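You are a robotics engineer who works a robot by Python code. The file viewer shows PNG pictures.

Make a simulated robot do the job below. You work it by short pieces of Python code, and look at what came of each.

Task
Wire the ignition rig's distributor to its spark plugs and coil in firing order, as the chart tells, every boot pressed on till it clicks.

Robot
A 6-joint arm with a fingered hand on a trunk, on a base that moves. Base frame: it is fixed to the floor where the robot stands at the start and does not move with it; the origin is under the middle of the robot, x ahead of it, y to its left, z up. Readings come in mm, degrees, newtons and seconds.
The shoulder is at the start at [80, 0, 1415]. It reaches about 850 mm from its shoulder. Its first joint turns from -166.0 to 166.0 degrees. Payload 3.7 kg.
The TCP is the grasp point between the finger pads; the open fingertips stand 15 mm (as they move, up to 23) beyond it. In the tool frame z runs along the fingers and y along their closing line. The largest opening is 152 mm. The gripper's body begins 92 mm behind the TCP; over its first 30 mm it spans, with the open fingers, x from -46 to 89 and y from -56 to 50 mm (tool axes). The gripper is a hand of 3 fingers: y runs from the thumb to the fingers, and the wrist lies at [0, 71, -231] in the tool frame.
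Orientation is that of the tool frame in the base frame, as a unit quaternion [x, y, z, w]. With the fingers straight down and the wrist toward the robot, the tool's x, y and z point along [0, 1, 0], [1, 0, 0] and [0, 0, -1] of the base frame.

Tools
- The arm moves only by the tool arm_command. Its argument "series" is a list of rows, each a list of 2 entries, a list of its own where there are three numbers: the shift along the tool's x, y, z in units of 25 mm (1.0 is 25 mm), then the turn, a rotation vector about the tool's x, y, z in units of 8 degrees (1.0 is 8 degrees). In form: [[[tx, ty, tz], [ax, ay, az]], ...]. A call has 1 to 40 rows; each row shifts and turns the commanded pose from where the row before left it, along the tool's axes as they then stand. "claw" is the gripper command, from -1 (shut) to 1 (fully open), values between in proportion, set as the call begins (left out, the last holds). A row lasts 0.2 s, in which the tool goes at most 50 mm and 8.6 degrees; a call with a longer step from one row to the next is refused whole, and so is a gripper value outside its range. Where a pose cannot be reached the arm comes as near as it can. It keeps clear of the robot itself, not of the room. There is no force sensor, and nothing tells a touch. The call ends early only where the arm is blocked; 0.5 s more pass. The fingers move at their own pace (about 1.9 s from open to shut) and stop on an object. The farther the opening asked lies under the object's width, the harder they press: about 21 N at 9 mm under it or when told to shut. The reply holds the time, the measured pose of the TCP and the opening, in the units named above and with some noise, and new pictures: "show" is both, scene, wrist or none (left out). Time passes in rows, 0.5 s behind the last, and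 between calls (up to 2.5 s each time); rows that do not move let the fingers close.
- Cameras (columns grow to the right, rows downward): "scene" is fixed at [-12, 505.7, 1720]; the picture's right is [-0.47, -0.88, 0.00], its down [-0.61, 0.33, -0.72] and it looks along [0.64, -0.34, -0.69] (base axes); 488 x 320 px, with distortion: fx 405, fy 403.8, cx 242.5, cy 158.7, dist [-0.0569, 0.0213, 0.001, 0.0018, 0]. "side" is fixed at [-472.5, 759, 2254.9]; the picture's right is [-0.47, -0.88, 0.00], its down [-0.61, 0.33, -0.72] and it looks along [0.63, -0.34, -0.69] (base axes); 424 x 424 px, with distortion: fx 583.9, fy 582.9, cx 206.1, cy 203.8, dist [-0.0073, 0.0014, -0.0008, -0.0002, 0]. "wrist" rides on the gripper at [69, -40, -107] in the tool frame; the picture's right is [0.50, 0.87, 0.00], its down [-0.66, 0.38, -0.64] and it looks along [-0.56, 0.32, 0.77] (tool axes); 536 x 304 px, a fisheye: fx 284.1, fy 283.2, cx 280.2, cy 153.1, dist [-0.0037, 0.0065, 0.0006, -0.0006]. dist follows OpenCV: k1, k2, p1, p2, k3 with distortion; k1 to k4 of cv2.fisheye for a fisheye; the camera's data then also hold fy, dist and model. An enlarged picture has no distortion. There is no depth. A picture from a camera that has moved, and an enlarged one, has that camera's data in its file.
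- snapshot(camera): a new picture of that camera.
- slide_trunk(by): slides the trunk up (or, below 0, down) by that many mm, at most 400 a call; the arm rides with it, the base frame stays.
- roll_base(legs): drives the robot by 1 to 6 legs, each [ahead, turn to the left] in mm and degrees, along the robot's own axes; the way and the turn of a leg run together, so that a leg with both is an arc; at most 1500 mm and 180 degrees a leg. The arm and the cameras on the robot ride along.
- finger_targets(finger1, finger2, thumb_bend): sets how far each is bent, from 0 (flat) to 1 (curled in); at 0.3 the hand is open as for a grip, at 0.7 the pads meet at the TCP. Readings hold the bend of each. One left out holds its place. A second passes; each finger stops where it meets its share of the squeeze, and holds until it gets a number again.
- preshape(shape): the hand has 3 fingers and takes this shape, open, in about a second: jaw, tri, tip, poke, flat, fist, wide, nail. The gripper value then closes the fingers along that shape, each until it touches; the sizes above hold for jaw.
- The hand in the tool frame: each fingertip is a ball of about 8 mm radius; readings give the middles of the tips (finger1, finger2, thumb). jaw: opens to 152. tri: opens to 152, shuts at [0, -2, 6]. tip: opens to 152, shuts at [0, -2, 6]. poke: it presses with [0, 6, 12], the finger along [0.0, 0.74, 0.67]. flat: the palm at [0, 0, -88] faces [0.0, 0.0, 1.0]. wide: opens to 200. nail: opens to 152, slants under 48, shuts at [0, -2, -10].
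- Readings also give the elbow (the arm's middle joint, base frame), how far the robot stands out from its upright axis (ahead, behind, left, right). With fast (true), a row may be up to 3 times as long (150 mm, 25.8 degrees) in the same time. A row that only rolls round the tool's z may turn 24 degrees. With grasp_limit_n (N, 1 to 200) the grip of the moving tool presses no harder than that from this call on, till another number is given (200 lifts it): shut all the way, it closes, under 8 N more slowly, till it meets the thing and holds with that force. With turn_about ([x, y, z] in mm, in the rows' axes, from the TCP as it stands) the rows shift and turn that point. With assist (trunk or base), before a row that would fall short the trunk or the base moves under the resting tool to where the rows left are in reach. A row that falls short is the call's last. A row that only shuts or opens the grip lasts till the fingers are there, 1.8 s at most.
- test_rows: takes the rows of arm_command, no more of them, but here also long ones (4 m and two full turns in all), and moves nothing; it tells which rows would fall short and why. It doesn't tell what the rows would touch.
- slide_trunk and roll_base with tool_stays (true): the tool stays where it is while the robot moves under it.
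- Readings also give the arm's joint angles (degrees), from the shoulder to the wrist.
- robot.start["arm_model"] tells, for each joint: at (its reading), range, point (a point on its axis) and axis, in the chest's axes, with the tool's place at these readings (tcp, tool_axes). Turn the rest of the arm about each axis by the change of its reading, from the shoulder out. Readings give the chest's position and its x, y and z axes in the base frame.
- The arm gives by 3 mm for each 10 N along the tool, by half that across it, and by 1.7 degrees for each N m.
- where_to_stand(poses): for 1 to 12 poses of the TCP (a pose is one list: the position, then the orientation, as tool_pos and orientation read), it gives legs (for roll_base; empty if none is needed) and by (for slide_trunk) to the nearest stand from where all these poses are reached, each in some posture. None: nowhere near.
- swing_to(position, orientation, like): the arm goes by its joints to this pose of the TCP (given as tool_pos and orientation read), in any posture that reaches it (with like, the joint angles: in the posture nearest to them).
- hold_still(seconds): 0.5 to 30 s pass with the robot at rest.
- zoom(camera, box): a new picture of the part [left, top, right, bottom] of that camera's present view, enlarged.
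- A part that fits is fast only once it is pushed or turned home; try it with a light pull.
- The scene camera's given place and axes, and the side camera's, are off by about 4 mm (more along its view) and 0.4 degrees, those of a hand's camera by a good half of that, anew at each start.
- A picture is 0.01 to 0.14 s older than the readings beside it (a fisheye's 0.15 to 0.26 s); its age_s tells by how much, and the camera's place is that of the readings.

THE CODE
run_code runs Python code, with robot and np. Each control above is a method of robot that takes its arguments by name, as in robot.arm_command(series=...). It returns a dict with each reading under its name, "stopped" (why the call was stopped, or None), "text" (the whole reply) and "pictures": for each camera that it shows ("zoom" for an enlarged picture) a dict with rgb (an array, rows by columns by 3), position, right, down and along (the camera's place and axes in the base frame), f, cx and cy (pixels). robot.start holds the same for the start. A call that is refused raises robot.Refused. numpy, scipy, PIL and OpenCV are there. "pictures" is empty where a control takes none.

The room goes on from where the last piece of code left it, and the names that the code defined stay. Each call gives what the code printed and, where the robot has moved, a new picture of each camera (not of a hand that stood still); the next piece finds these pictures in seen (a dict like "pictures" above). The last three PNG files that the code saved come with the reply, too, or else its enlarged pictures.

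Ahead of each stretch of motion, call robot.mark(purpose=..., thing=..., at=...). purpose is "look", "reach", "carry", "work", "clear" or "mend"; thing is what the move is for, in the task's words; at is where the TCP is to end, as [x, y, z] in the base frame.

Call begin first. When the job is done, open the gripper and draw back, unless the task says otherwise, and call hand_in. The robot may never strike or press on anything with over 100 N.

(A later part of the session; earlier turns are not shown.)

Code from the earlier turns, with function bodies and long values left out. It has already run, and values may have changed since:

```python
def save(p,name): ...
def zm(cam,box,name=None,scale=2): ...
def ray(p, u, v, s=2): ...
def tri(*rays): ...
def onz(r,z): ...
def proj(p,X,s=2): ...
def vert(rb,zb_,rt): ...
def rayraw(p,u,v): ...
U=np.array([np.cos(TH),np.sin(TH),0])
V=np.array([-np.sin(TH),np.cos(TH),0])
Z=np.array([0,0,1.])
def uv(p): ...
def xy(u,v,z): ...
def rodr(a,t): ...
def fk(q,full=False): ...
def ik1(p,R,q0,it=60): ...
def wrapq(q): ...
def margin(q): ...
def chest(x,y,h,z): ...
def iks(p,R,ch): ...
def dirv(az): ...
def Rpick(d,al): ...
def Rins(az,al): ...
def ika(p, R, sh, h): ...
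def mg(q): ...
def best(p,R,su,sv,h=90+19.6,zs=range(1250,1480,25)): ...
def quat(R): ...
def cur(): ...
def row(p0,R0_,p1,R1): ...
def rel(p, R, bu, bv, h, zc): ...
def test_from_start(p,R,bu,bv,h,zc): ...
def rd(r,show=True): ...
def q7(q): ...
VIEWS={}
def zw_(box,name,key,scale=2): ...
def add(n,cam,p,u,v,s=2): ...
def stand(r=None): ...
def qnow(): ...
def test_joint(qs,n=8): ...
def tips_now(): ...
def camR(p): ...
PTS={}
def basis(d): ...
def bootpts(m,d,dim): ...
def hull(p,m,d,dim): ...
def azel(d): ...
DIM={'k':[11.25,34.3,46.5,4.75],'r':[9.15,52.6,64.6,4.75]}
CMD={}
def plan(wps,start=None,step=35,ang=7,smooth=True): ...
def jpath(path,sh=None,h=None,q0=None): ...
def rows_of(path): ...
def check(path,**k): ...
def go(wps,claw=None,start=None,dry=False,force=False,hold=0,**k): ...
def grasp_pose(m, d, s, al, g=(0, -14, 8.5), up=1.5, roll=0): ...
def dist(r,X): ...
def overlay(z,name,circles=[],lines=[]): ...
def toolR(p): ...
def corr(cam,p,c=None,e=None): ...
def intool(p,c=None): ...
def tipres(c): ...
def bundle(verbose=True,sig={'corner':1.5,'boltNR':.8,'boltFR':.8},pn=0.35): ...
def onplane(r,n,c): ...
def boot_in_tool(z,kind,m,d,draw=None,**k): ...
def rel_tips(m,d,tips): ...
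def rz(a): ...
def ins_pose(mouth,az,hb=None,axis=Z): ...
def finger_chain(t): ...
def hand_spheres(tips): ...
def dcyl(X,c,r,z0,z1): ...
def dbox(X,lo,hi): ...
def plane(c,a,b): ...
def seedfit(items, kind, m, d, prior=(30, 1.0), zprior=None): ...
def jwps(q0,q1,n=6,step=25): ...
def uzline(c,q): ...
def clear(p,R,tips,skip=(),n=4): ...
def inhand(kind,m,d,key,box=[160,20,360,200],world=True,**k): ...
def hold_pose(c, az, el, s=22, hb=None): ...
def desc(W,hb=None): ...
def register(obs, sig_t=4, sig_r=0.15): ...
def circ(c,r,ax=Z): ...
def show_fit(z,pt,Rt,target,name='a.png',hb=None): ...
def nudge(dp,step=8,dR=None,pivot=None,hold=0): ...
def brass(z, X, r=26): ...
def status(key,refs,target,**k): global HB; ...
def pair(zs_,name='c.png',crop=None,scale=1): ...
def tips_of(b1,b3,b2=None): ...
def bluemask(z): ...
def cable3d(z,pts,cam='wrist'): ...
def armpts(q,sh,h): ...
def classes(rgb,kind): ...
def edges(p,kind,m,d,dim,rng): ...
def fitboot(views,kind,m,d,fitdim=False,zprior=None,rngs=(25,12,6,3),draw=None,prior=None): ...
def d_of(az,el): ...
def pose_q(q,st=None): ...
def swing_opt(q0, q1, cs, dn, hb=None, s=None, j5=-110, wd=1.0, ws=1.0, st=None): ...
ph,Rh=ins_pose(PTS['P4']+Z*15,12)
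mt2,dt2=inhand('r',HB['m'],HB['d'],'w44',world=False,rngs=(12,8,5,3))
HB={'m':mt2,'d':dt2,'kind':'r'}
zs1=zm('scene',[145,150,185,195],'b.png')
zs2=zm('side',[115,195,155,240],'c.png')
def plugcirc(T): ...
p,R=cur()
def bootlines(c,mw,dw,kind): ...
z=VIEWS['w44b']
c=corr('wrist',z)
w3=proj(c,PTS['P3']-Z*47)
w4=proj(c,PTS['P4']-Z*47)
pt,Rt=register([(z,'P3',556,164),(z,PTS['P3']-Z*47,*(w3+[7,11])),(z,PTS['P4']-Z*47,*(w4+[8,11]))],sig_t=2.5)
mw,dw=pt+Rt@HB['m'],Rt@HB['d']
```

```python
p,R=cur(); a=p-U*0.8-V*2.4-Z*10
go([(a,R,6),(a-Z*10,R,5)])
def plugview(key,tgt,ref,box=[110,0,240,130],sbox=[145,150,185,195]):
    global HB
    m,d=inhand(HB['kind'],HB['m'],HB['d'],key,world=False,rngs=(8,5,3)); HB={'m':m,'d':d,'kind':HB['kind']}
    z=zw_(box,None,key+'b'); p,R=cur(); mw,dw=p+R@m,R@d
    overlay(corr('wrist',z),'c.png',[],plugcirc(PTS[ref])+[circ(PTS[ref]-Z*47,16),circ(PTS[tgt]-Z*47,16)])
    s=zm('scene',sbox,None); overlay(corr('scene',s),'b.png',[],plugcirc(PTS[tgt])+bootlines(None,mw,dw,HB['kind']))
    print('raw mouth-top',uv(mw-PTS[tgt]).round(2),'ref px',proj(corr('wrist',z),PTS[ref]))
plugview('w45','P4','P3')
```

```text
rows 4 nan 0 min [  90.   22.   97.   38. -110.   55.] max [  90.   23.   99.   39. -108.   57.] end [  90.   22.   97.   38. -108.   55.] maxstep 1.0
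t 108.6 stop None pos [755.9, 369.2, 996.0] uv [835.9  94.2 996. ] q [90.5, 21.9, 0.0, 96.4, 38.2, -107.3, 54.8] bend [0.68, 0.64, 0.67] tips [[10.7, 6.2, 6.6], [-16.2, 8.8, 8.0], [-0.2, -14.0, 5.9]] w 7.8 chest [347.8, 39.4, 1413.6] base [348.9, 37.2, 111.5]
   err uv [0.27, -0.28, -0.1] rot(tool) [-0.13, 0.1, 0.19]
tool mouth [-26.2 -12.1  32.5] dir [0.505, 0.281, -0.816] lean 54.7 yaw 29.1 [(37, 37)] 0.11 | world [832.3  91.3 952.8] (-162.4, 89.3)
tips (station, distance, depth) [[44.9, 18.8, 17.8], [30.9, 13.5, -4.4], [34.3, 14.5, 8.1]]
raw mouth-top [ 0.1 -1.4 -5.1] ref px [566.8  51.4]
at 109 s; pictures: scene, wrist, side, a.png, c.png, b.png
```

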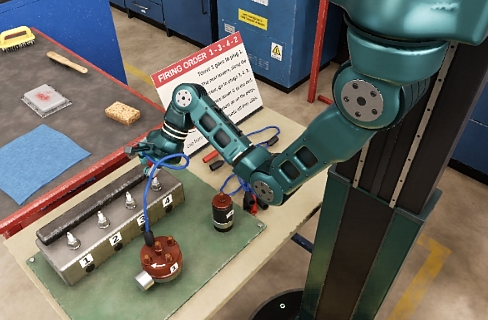

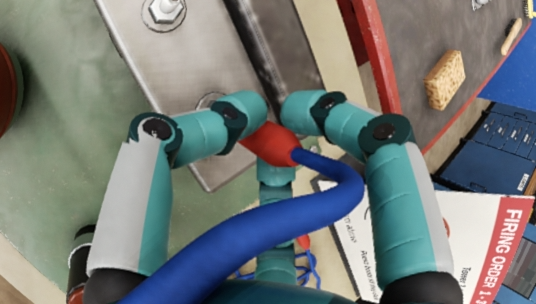

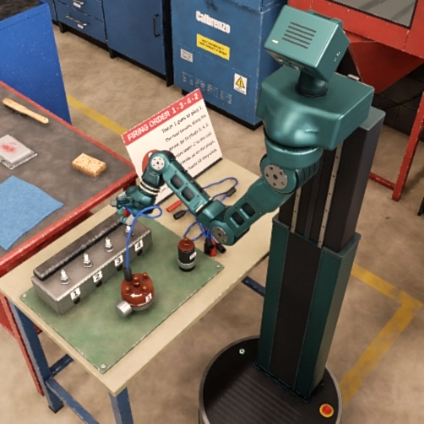

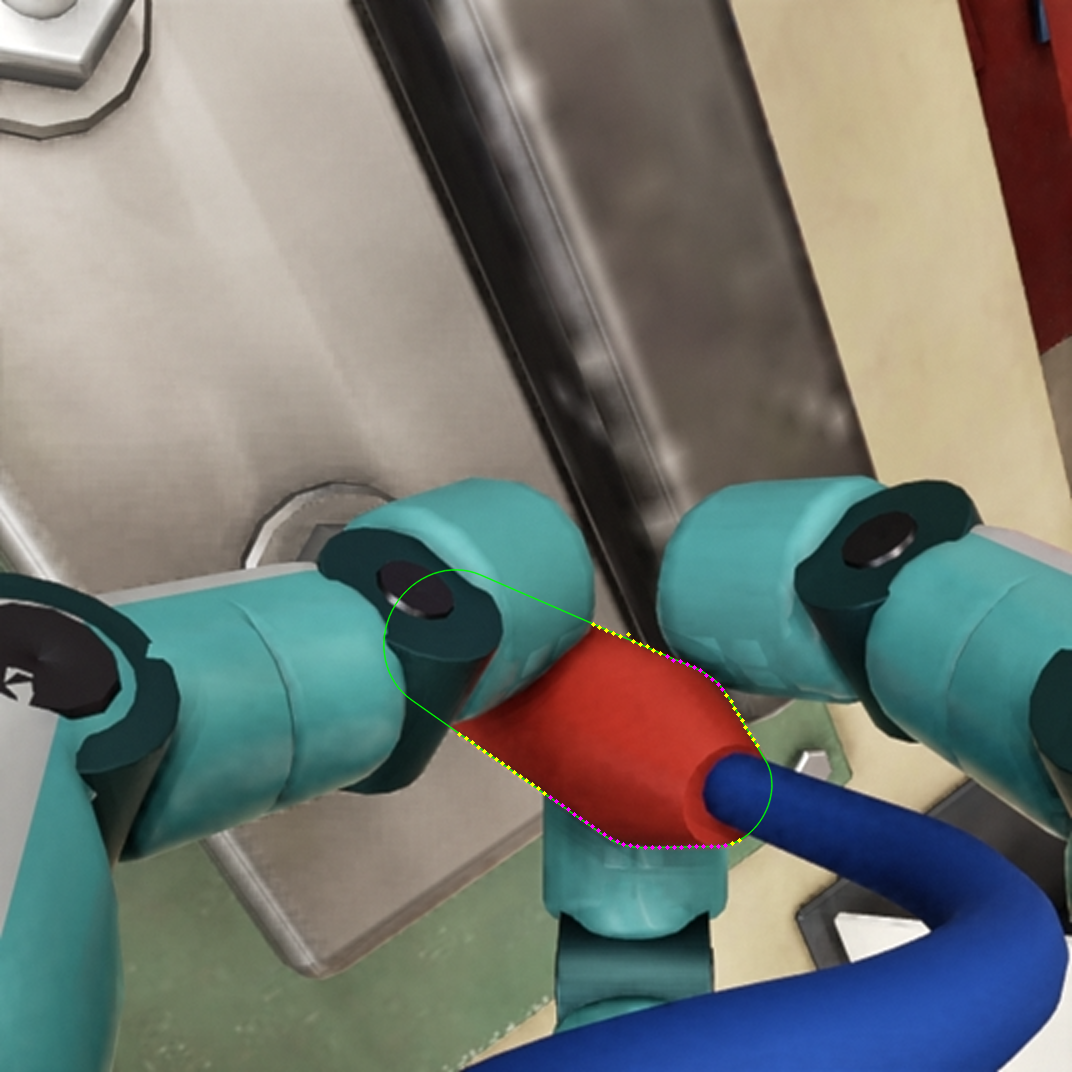

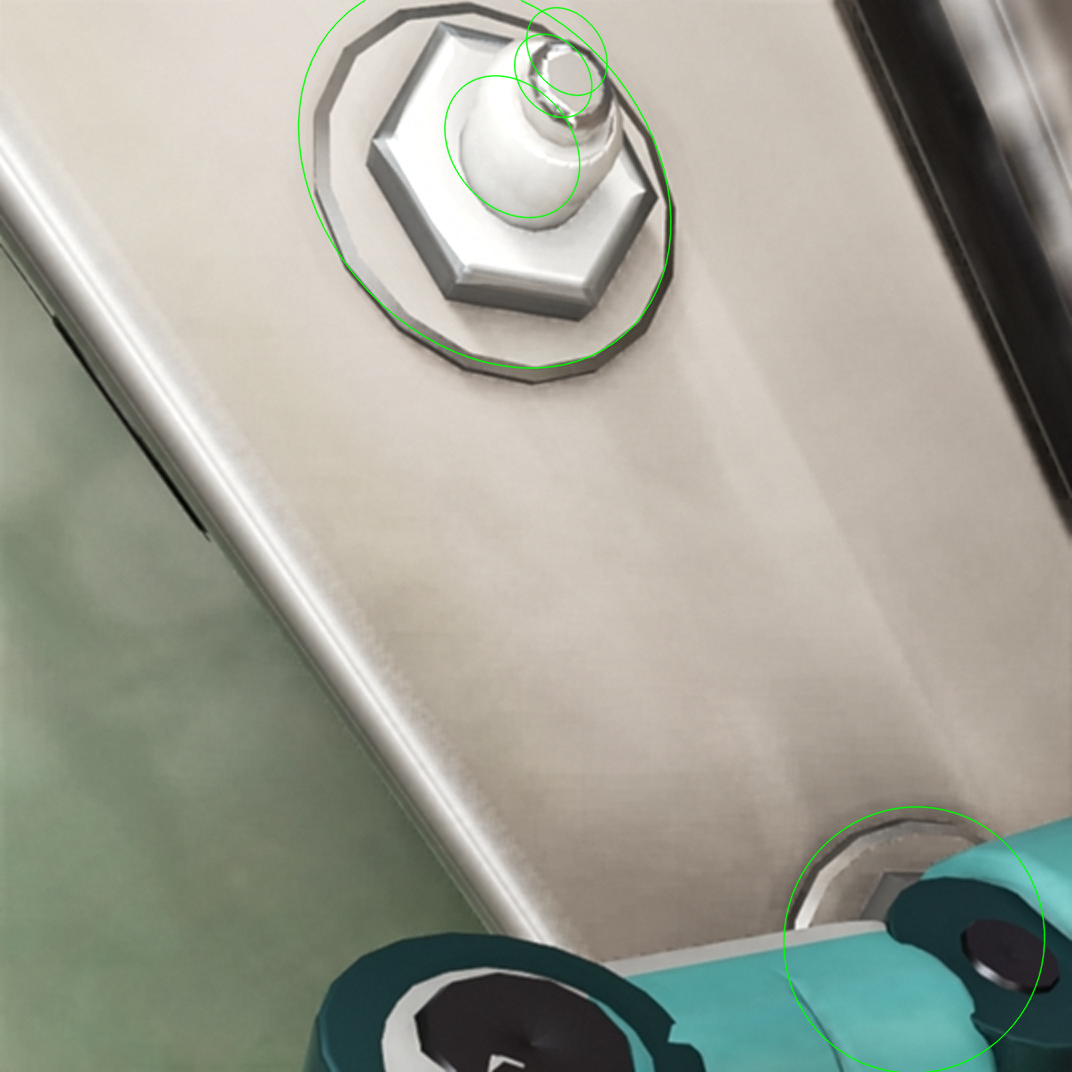

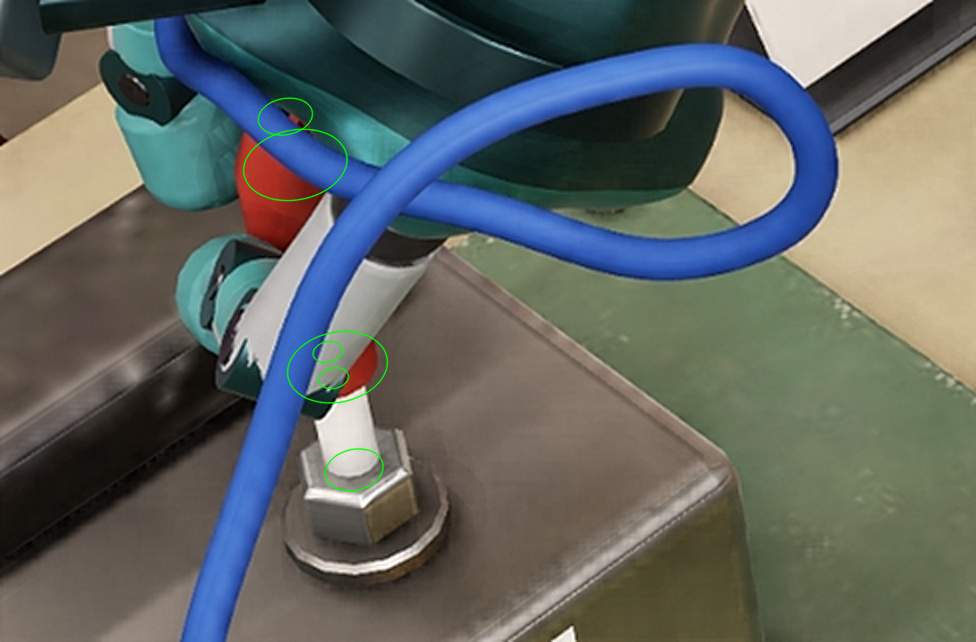

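```python
robot.mark(purpose='work',thing='red boot on spark plug 4',at=(cur()[0]-Z*26).round().tolist())
p,R=cur(); go([(p-Z*15-V*0.4,R,4)])
plugview('w46','P4','P3')
```

```text
rows 4 nan 0 min [  90.   21.   95.   38. -107.   53.] max [  91.   22.   97.   38. -105.   55.] end [  91.   21.   95.   38. -105.   53.] maxstep 1.0
t 109.9 stop None pos [756.2, 369.1, 982.7] uv [836.2  94.  982.7] q [90.5, 21.0, 0.0, 94.8, 37.7, -105.1, 53.1] bend [0.68, 0.64, 0.67] tips [[10.7, 6.2, 6.6], [-16.2, 8.8, 8.0], [-0.2, -14.0, 5.9]] w 7.7 chest [346.4, 39.0, 1414.3] base [348.9, 37.2, 111.5]
   err uv [0.25, 0.21, 1.7] rot(tool) [-0.15, 0.15, 0.15]
tool mouth [-26.  -10.8  32.4] dir [0.502, 0.248, -0.829] lean 55.9 yaw 26.2 [(41, 36)] 0.13 | world [833.5  90.3 940. ] (158.0, 87.3)
tips (station, distance, depth) [[44.0, 19.0, 18.0], [30.0, 13.3, -4.3], [34.1, 14.6, 8.3]]
raw mouth-top [  1.4  -2.4 -17.9] ref px [591.6  -3.1]
at 110 s; pictures: scene, wrist, side, a.png, c.png, b.png
```

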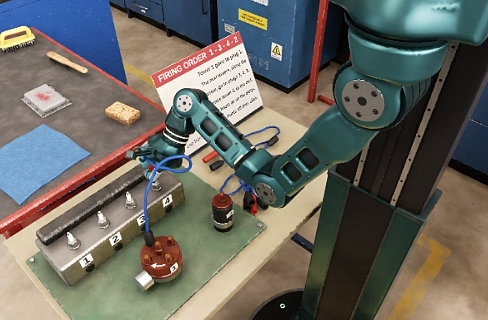

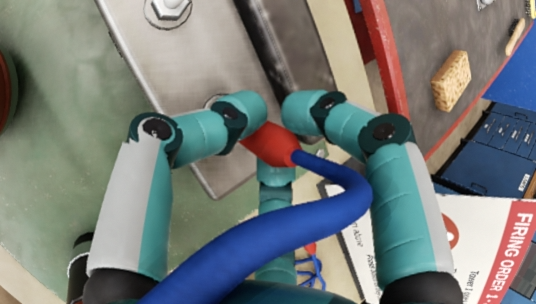

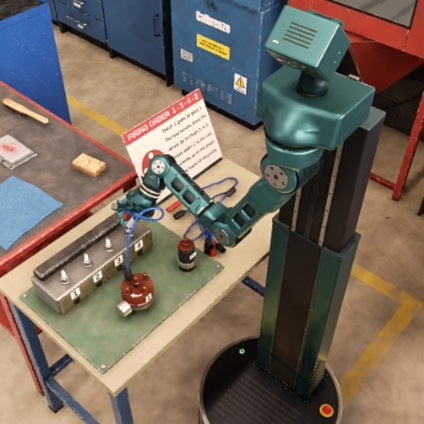

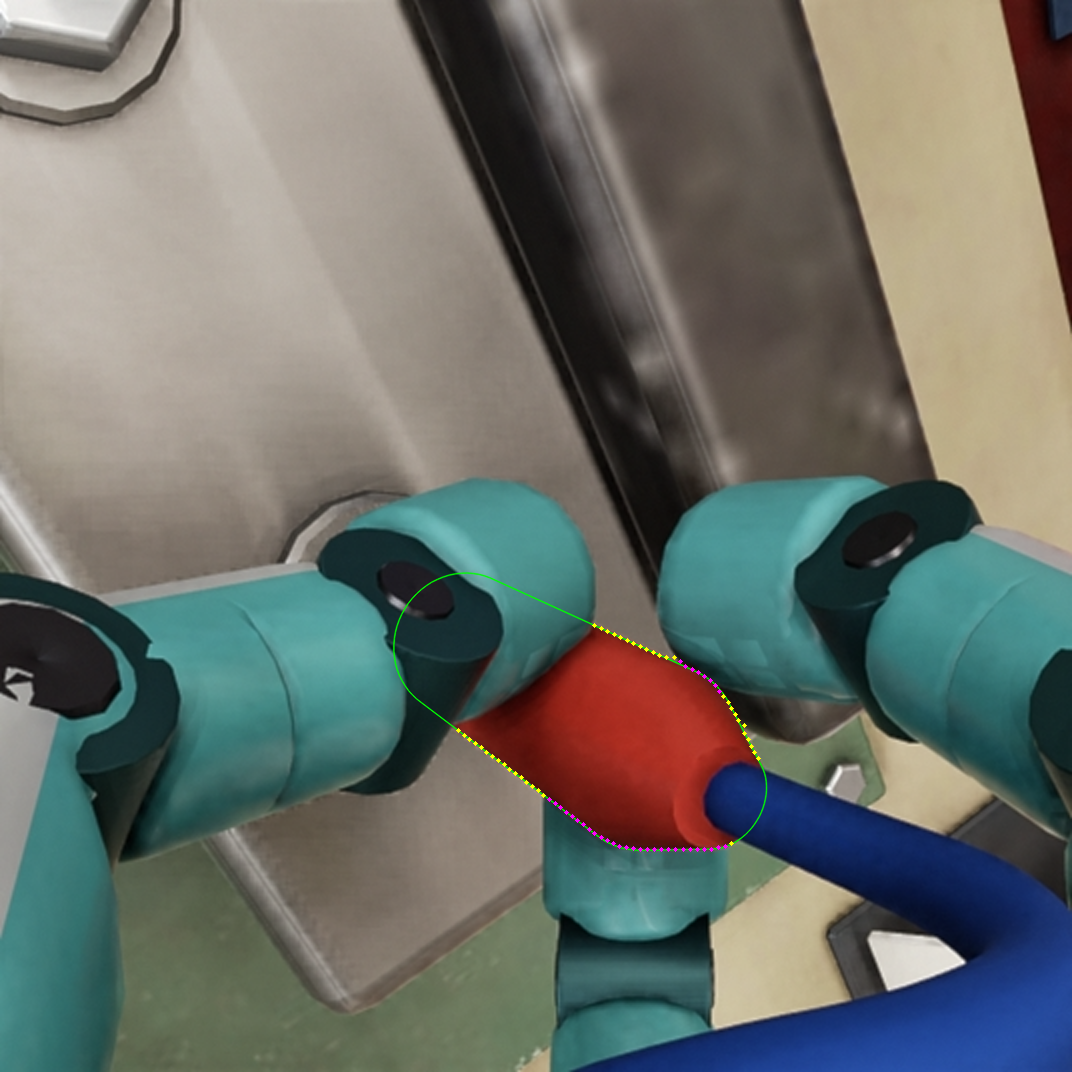

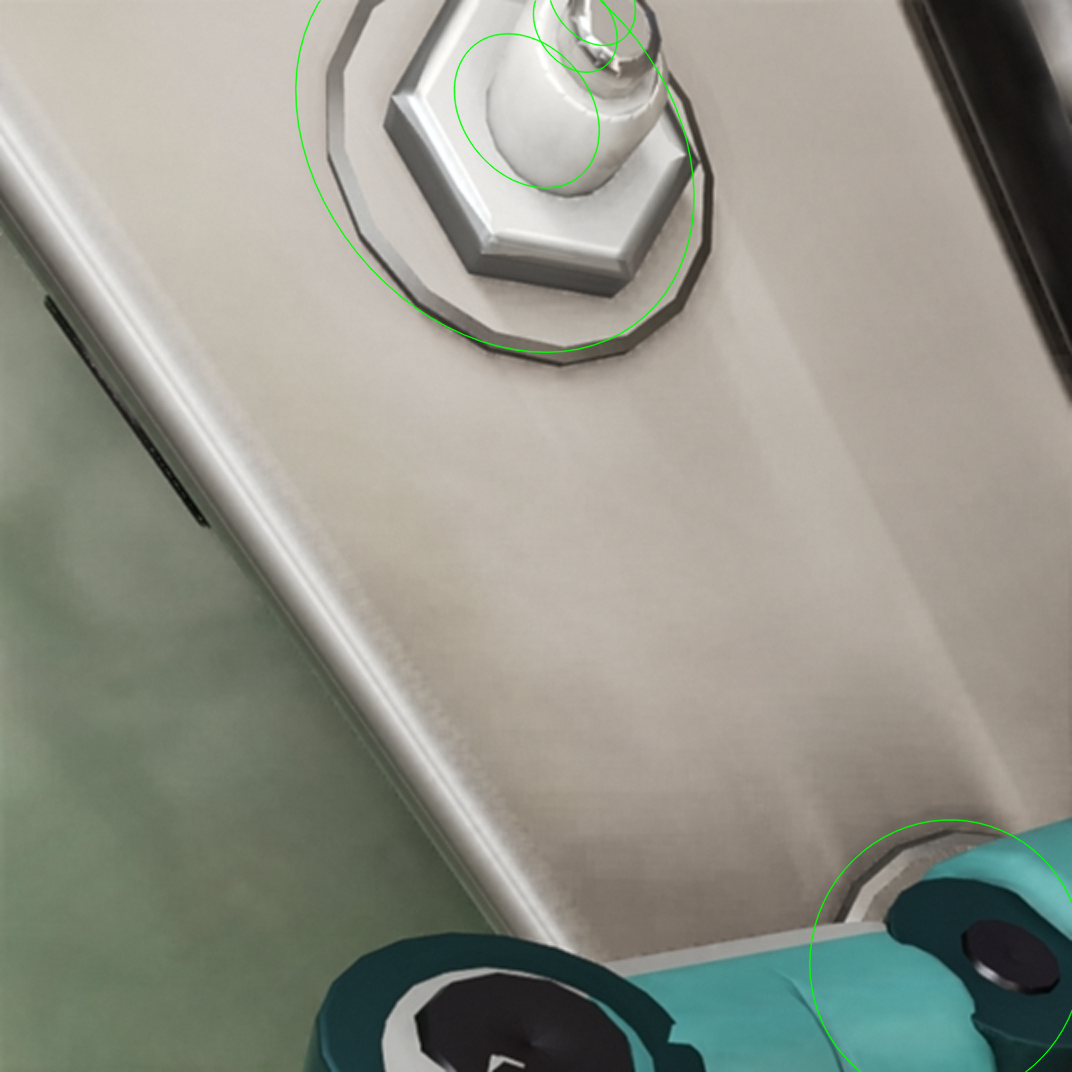

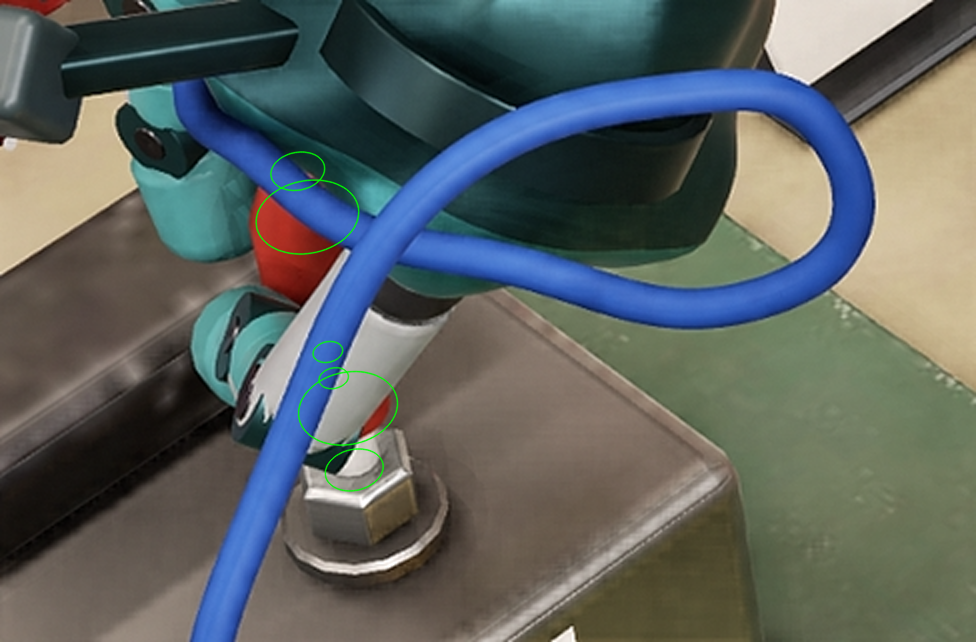

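```python
def push(dp,step=3,hold=0):
    # continue from the commanded pose, not the measured one
    st=(CMD['p'],CMD['R']); return go([(CMD['p']+dp,CMD['R'],step)],start=st,hold=hold)
p,R=cur(); print(uv(p),uv(CMD['p']))
push(-Z*11+U*1.2-V*0.4)
plugview('w47','P4','P3',box=[110,-10,250,130]) if False else plugview('w47','P4','P3')
```

```text
[836.2  94.  982.7] [835.9  93.8 981. ]
rows 4 nan 0 min [  91.   21.   92.   37. -105.   51.] max [  91.   21.   94.   38. -103.   53.] end [  91.   21.   92.   37. -103.   51.] maxstep 0.0
t 111.1 stop None pos [757.3, 369.7, 974.7] uv [837.4  94.2 974.7] q [90.6, 20.8, 0.0, 93.1, 37.5, -103.7, 51.7] bend [0.68, 0.64, 0.67] tips [[10.7, 6.2, 6.6], [-16.2, 8.8, 8.0], [-0.4, -13.2, 6.1]] w 7.1 chest [346.8, 37.3, 1413.1] base [348.9, 37.2, 111.5]
   err uv [0.29, 0.8, 4.7] rot(tool) [-0.07, 0.37, -0.02]
tool mouth [-26.1 -11.3  30.8] dir [0.518, 0.28, -0.808] lean 53.9 yaw 28.4 [(41, 36)] 0.12 | world [833.6  90.7 933.1] (157.4, 89.6)
tips (station, distance, depth) [[43.5, 18.8, 17.9], [29.2, 13.0, -4.0], [32.7, 14.2, 8.3]]
raw mouth-top [  1.4  -2.  -24.8] ref px [597.8 -29.5]
at 111 s; pictures: scene, wrist, side, a.png, c.png, b.png
```

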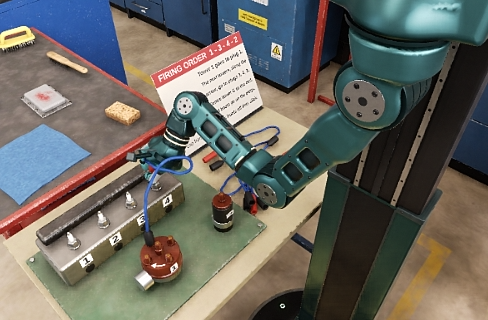

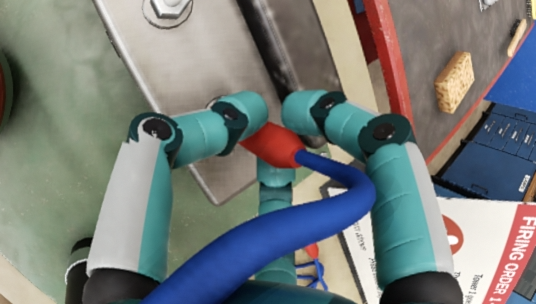

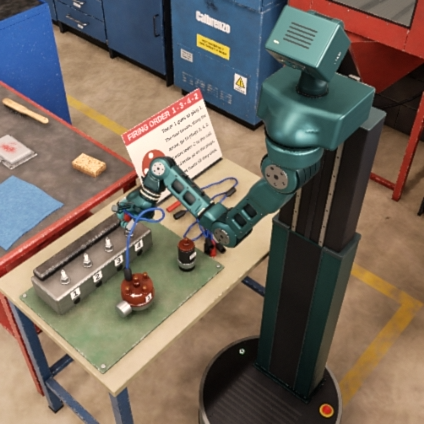

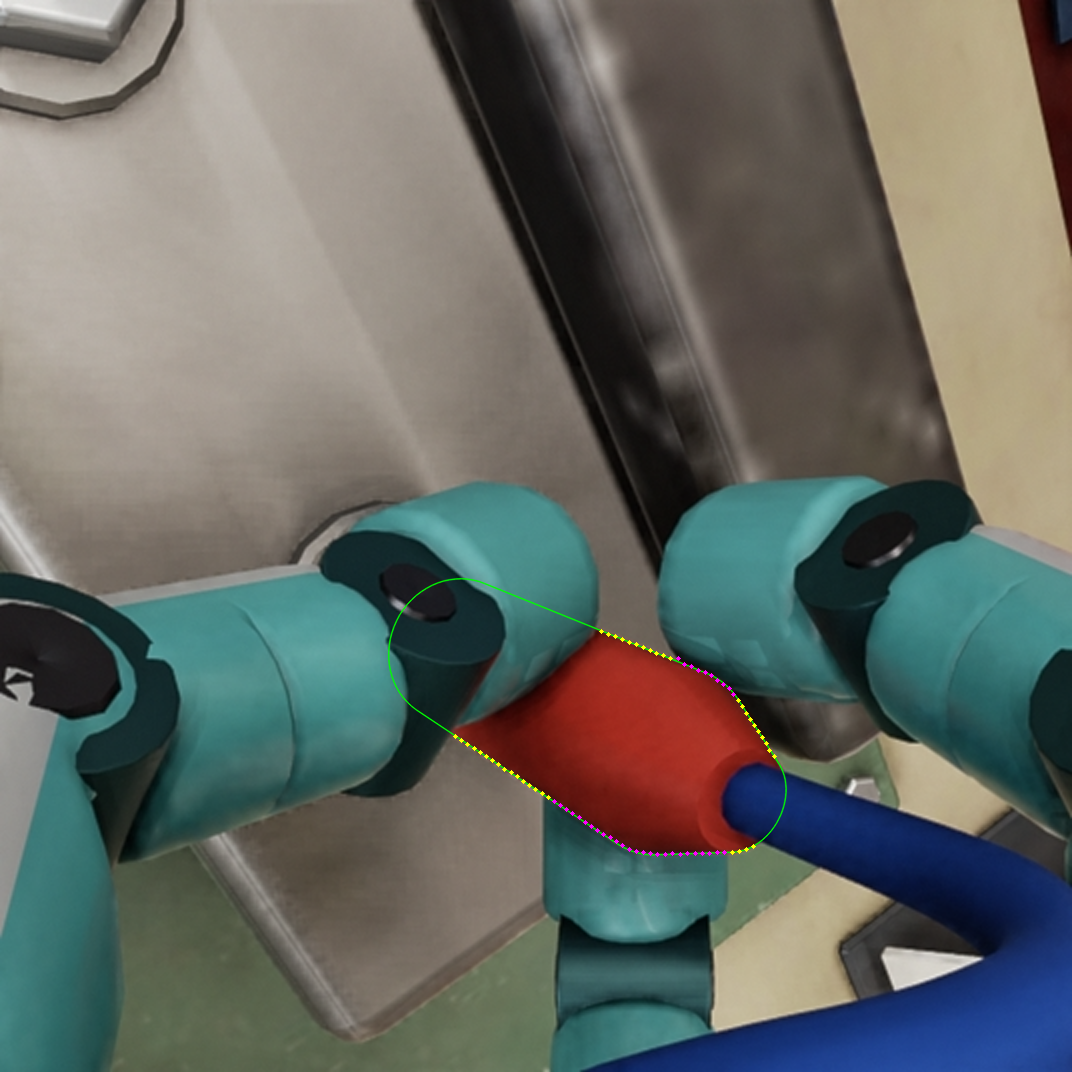

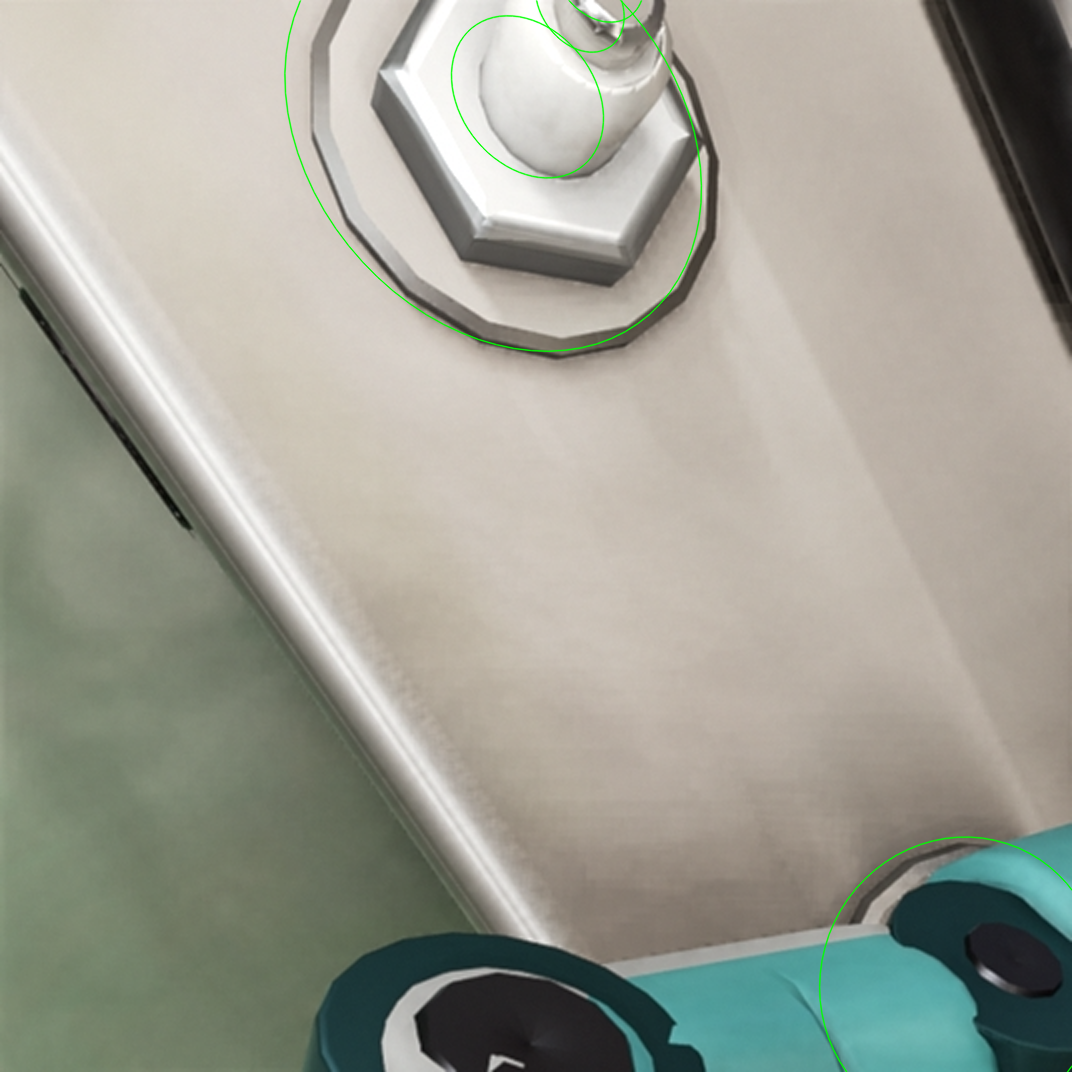

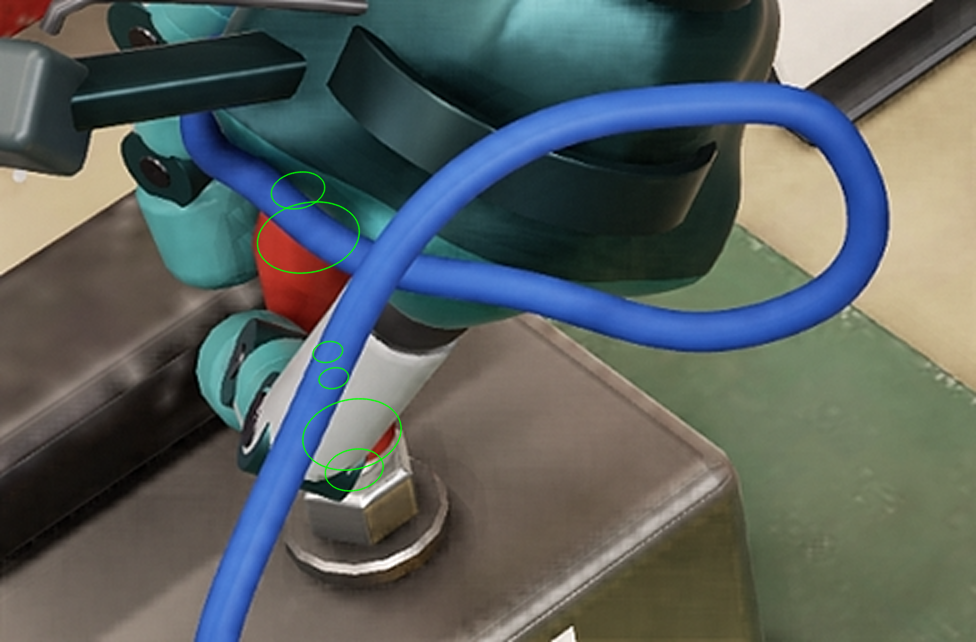

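```python
push(-Z*6,step=3)
plugview('w48','P4','P3')
zm('side',[125,205,150,235],'c.png');
```

```text
rows 2 nan 0 min [  90.   20.   91.   37. -103.   51.] max [  90.   21.   92.   37. -102.   51.] end [  90.   20.   91.   37. -102.   51.] maxstep 0.0
t 112.0 stop None pos [757.3, 369.5, 969.9] uv [837.4  94.1 969.9] q [90.6, 20.5, 0.0, 92.5, 37.4, -102.8, 51.0] bend [0.68, 0.64, 0.67] tips [[10.7, 6.2, 6.6], [-16.2, 8.8, 8.0], [-0.4, -13.2, 6.1]] w 7.1 chest [346.4, 36.9, 1413.0] base [348.9, 37.2, 111.5]
   err uv [0.22, 0.61, 5.9] rot(tool) [-0.12, 0.47, -0.02]
tool mouth [-25.5 -11.1  30.1] dir [0.511, 0.284, -0.811] lean 54.2 yaw 29.1 [(42, 36)] 0.14 | world [833.6  90.6 929.2] (-155.3, 89.3)
tips (station, distance, depth) [[42.5, 18.9, 18.1], [28.3, 12.9, -3.9], [31.7, 14.4, 8.4]]
raw mouth-top [  1.5  -2.1 -28.7] ref px [608.3 -56.8]
at 112 s; pictures: scene, wrist, side, a.png, b.png, c.png
```

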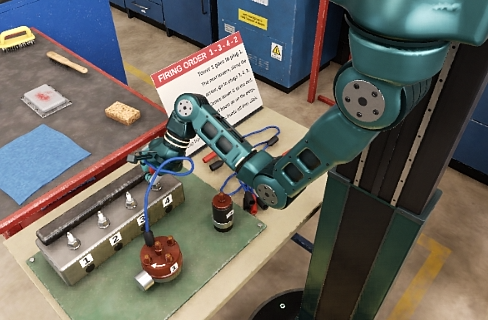

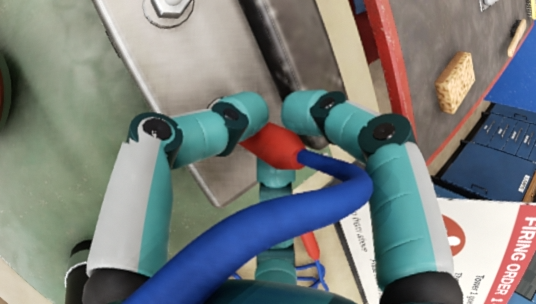

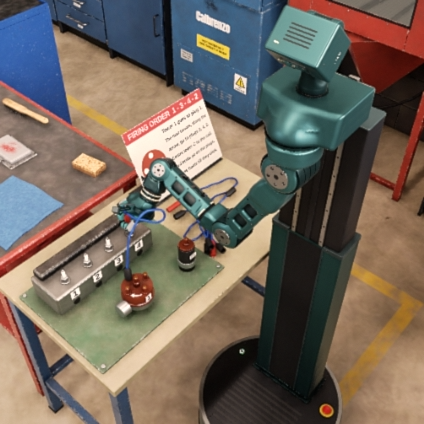

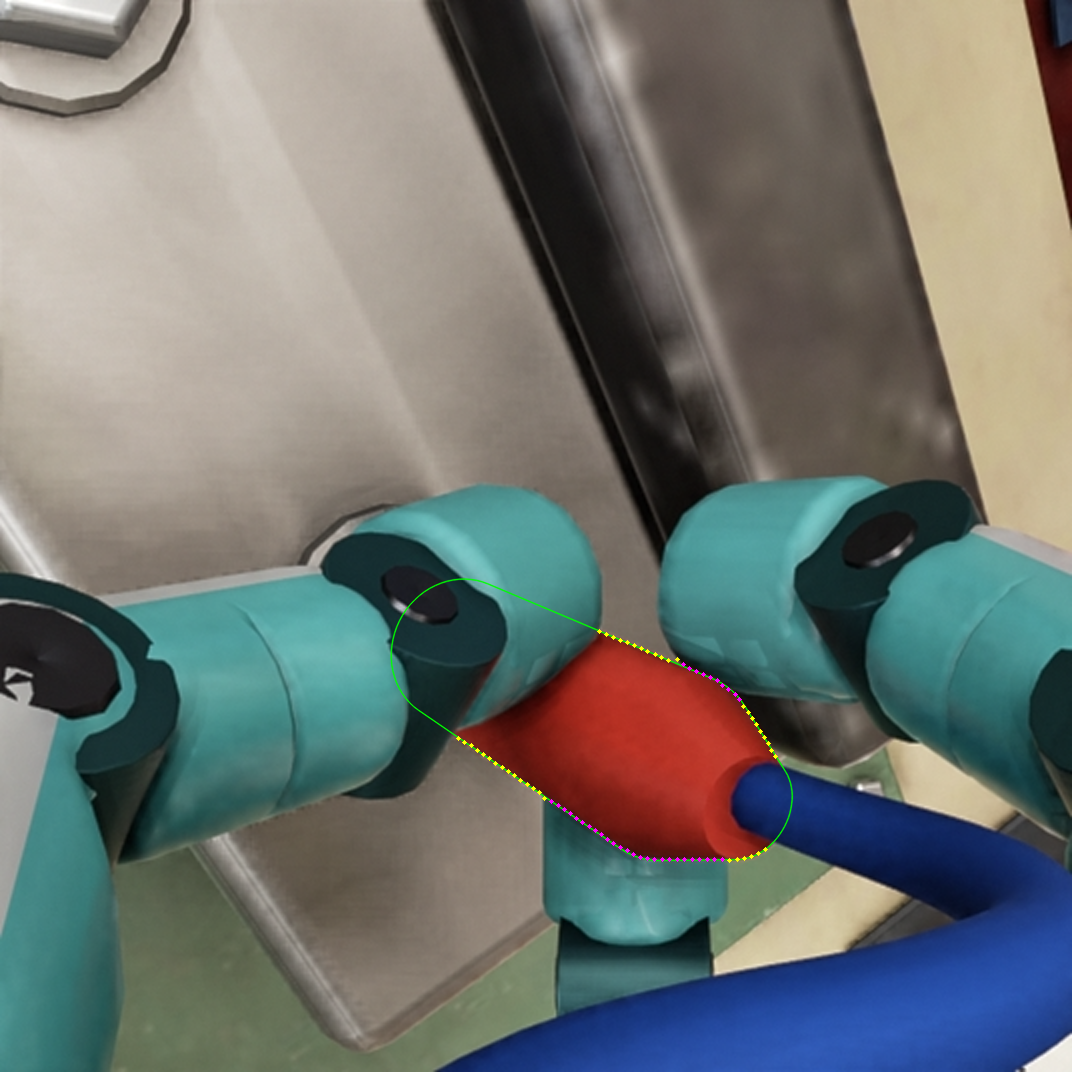

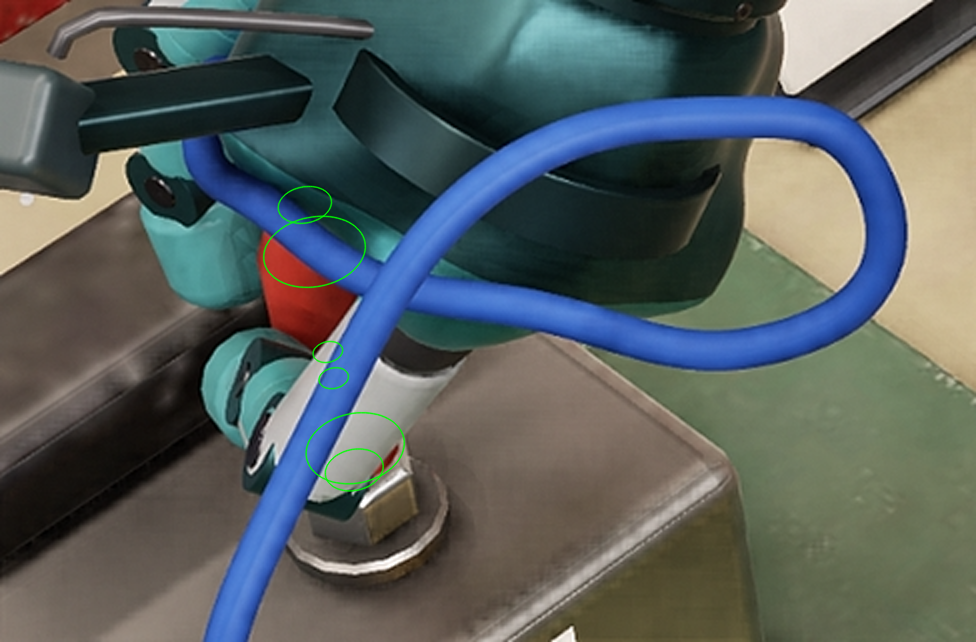

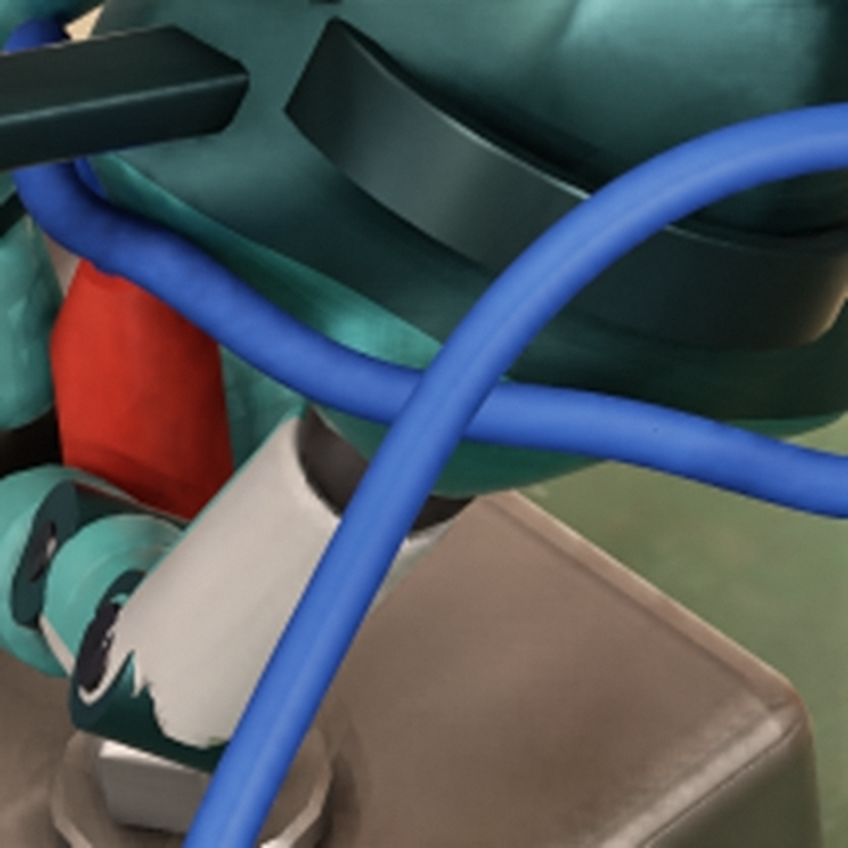

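```python
push(-Z*5,step=2.5)
plugview('w49','P4','P3')
```

```text
rows 2 nan 0 min [  90.   20.   90.   37. -102.   50.] max [  90.   21.   91.   37. -101.   51.] end [  90.   20.   90.   37. -101.   50.] maxstep 0.0
t 112.6 stop None pos [757.4, 370.0, 966.7] uv [837.6  94.5 966.7] q [90.5, 20.3, 0.0, 91.9, 37.3, -102.1, 50.7] bend [0.68, 0.64, 0.67] tips [[10.7, 6.2, 6.6], [-16.2, 8.8, 8.0], [-0.4, -13.2, 6.1]] w 7.0 chest [346.4, 36.8, 1413.1] base [348.9, 37.2, 111.5]
   err uv [0.48, 1.05, 7.7] rot(tool) [-0.03, 0.67, 0.14]
tool mouth [-25.7 -10.1  29.5] dir [0.525, 0.265, -0.809] lean 54.0 yaw 26.8 [(43, 36)] 0.15 | world [834.   90.3 926.6] (134.2, 88.9)
tips (station, distance, depth) [[42.0, 18.9, 18.1], [27.4, 12.7, -3.7], [31.4, 14.5, 8.5]]
raw mouth-top [  1.9  -2.4 -31.3] ref px [618.8 -65.3]
at 113 s; pictures: scene, wrist, side, a.png, c.png, b.png
```

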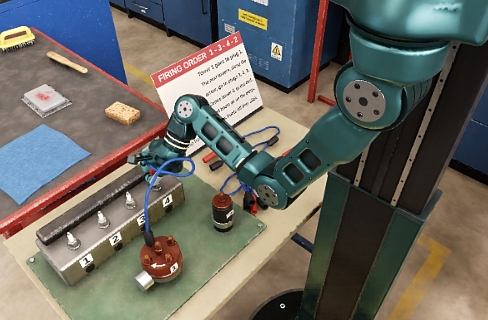

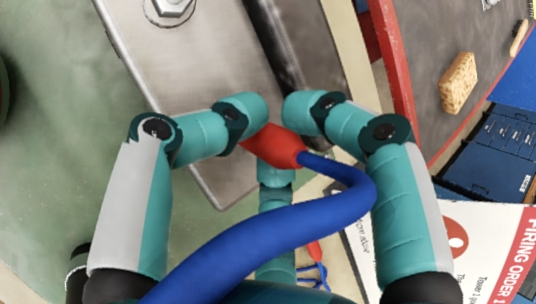

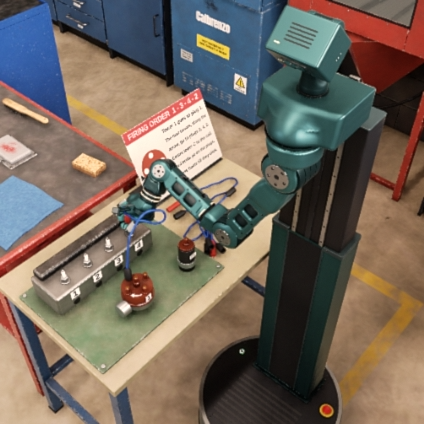

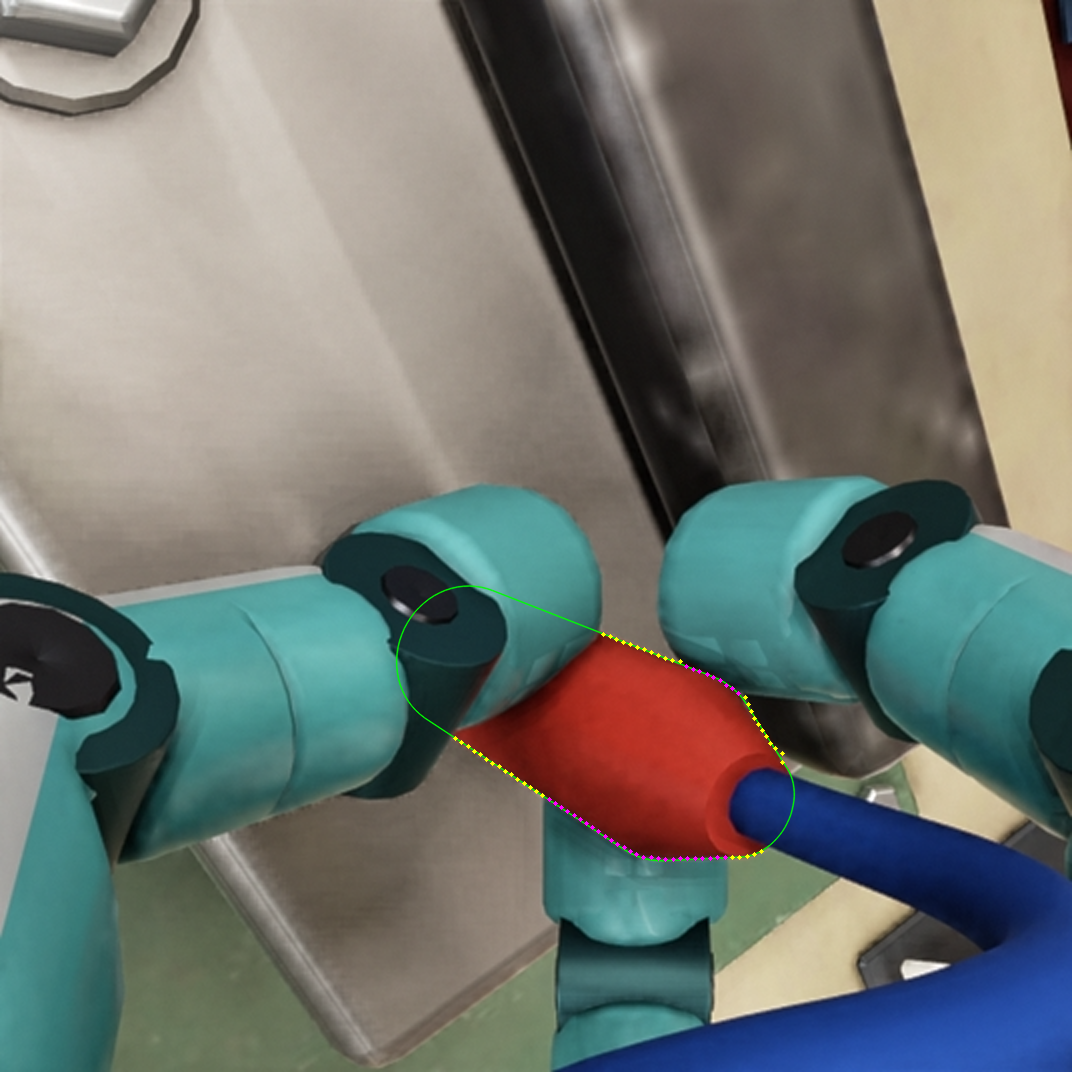

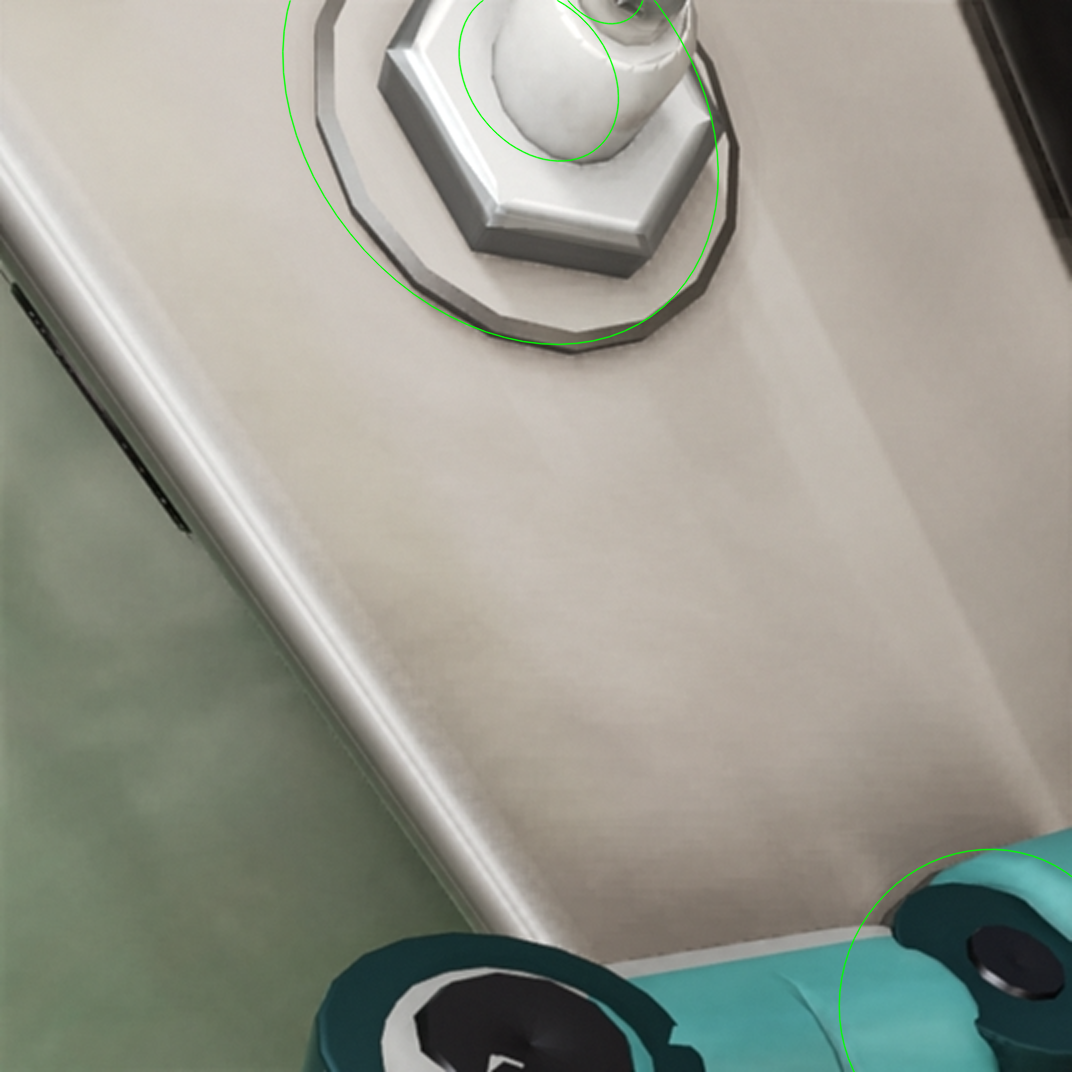

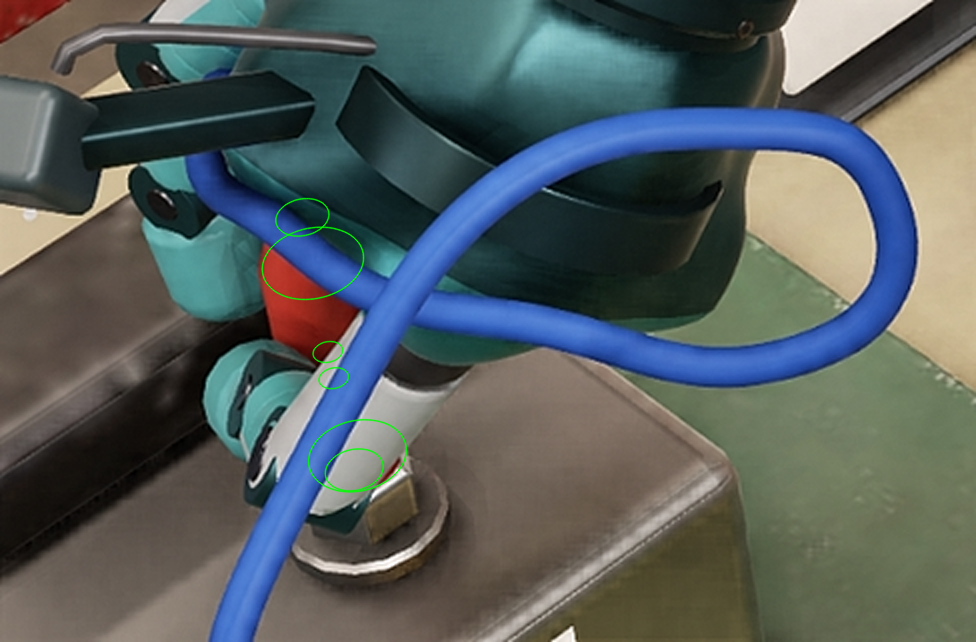

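```python
push(-Z*3,step=3)
plugview('w50','P4','P3')
```

```text
rows 1 nan 0 min [  90.   20.   90.   37. -101.   50.] max [  90.   20.   90.   37. -101.   50.] end [  90.   20.   90.   37. -101.   50.] maxstep 0.0
t 113.2 stop None pos [757.3, 370.0, 966.4] uv [837.5  94.5 966.4] q [90.5, 20.3, 0.0, 91.8, 37.2, -101.9, 50.6] bend [0.68, 0.64, 0.67] tips [[10.7, 6.2, 6.6], [-15.5, 10.0, 7.5], [-0.4, -13.2, 6.1]] w 7.0 chest [344.8, 36.4, 1412.8] base [348.9, 37.2, 111.5]
   err uv [0.39, 1.08, 10.4] rot(tool) [-0.32, 0.79, 0.01]
tool mouth [-25.7 -10.2  29.3] dir [0.526, 0.268, -0.807] lean 53.8 yaw 27.0 [(43, 36)] 0.13 | world [833.9  90.3 926.5] (135.6, 88.7)
tips (station, distance, depth) [[41.8, 18.9, 18.1], [28.3, 13.5, -3.3], [31.2, 14.5, 8.6]]
raw mouth-top [  1.8  -2.4 -31.4] ref px [621.5 -67.1]
at 113 s; pictures: scene, wrist, side, a.png, c.png, b.png
```

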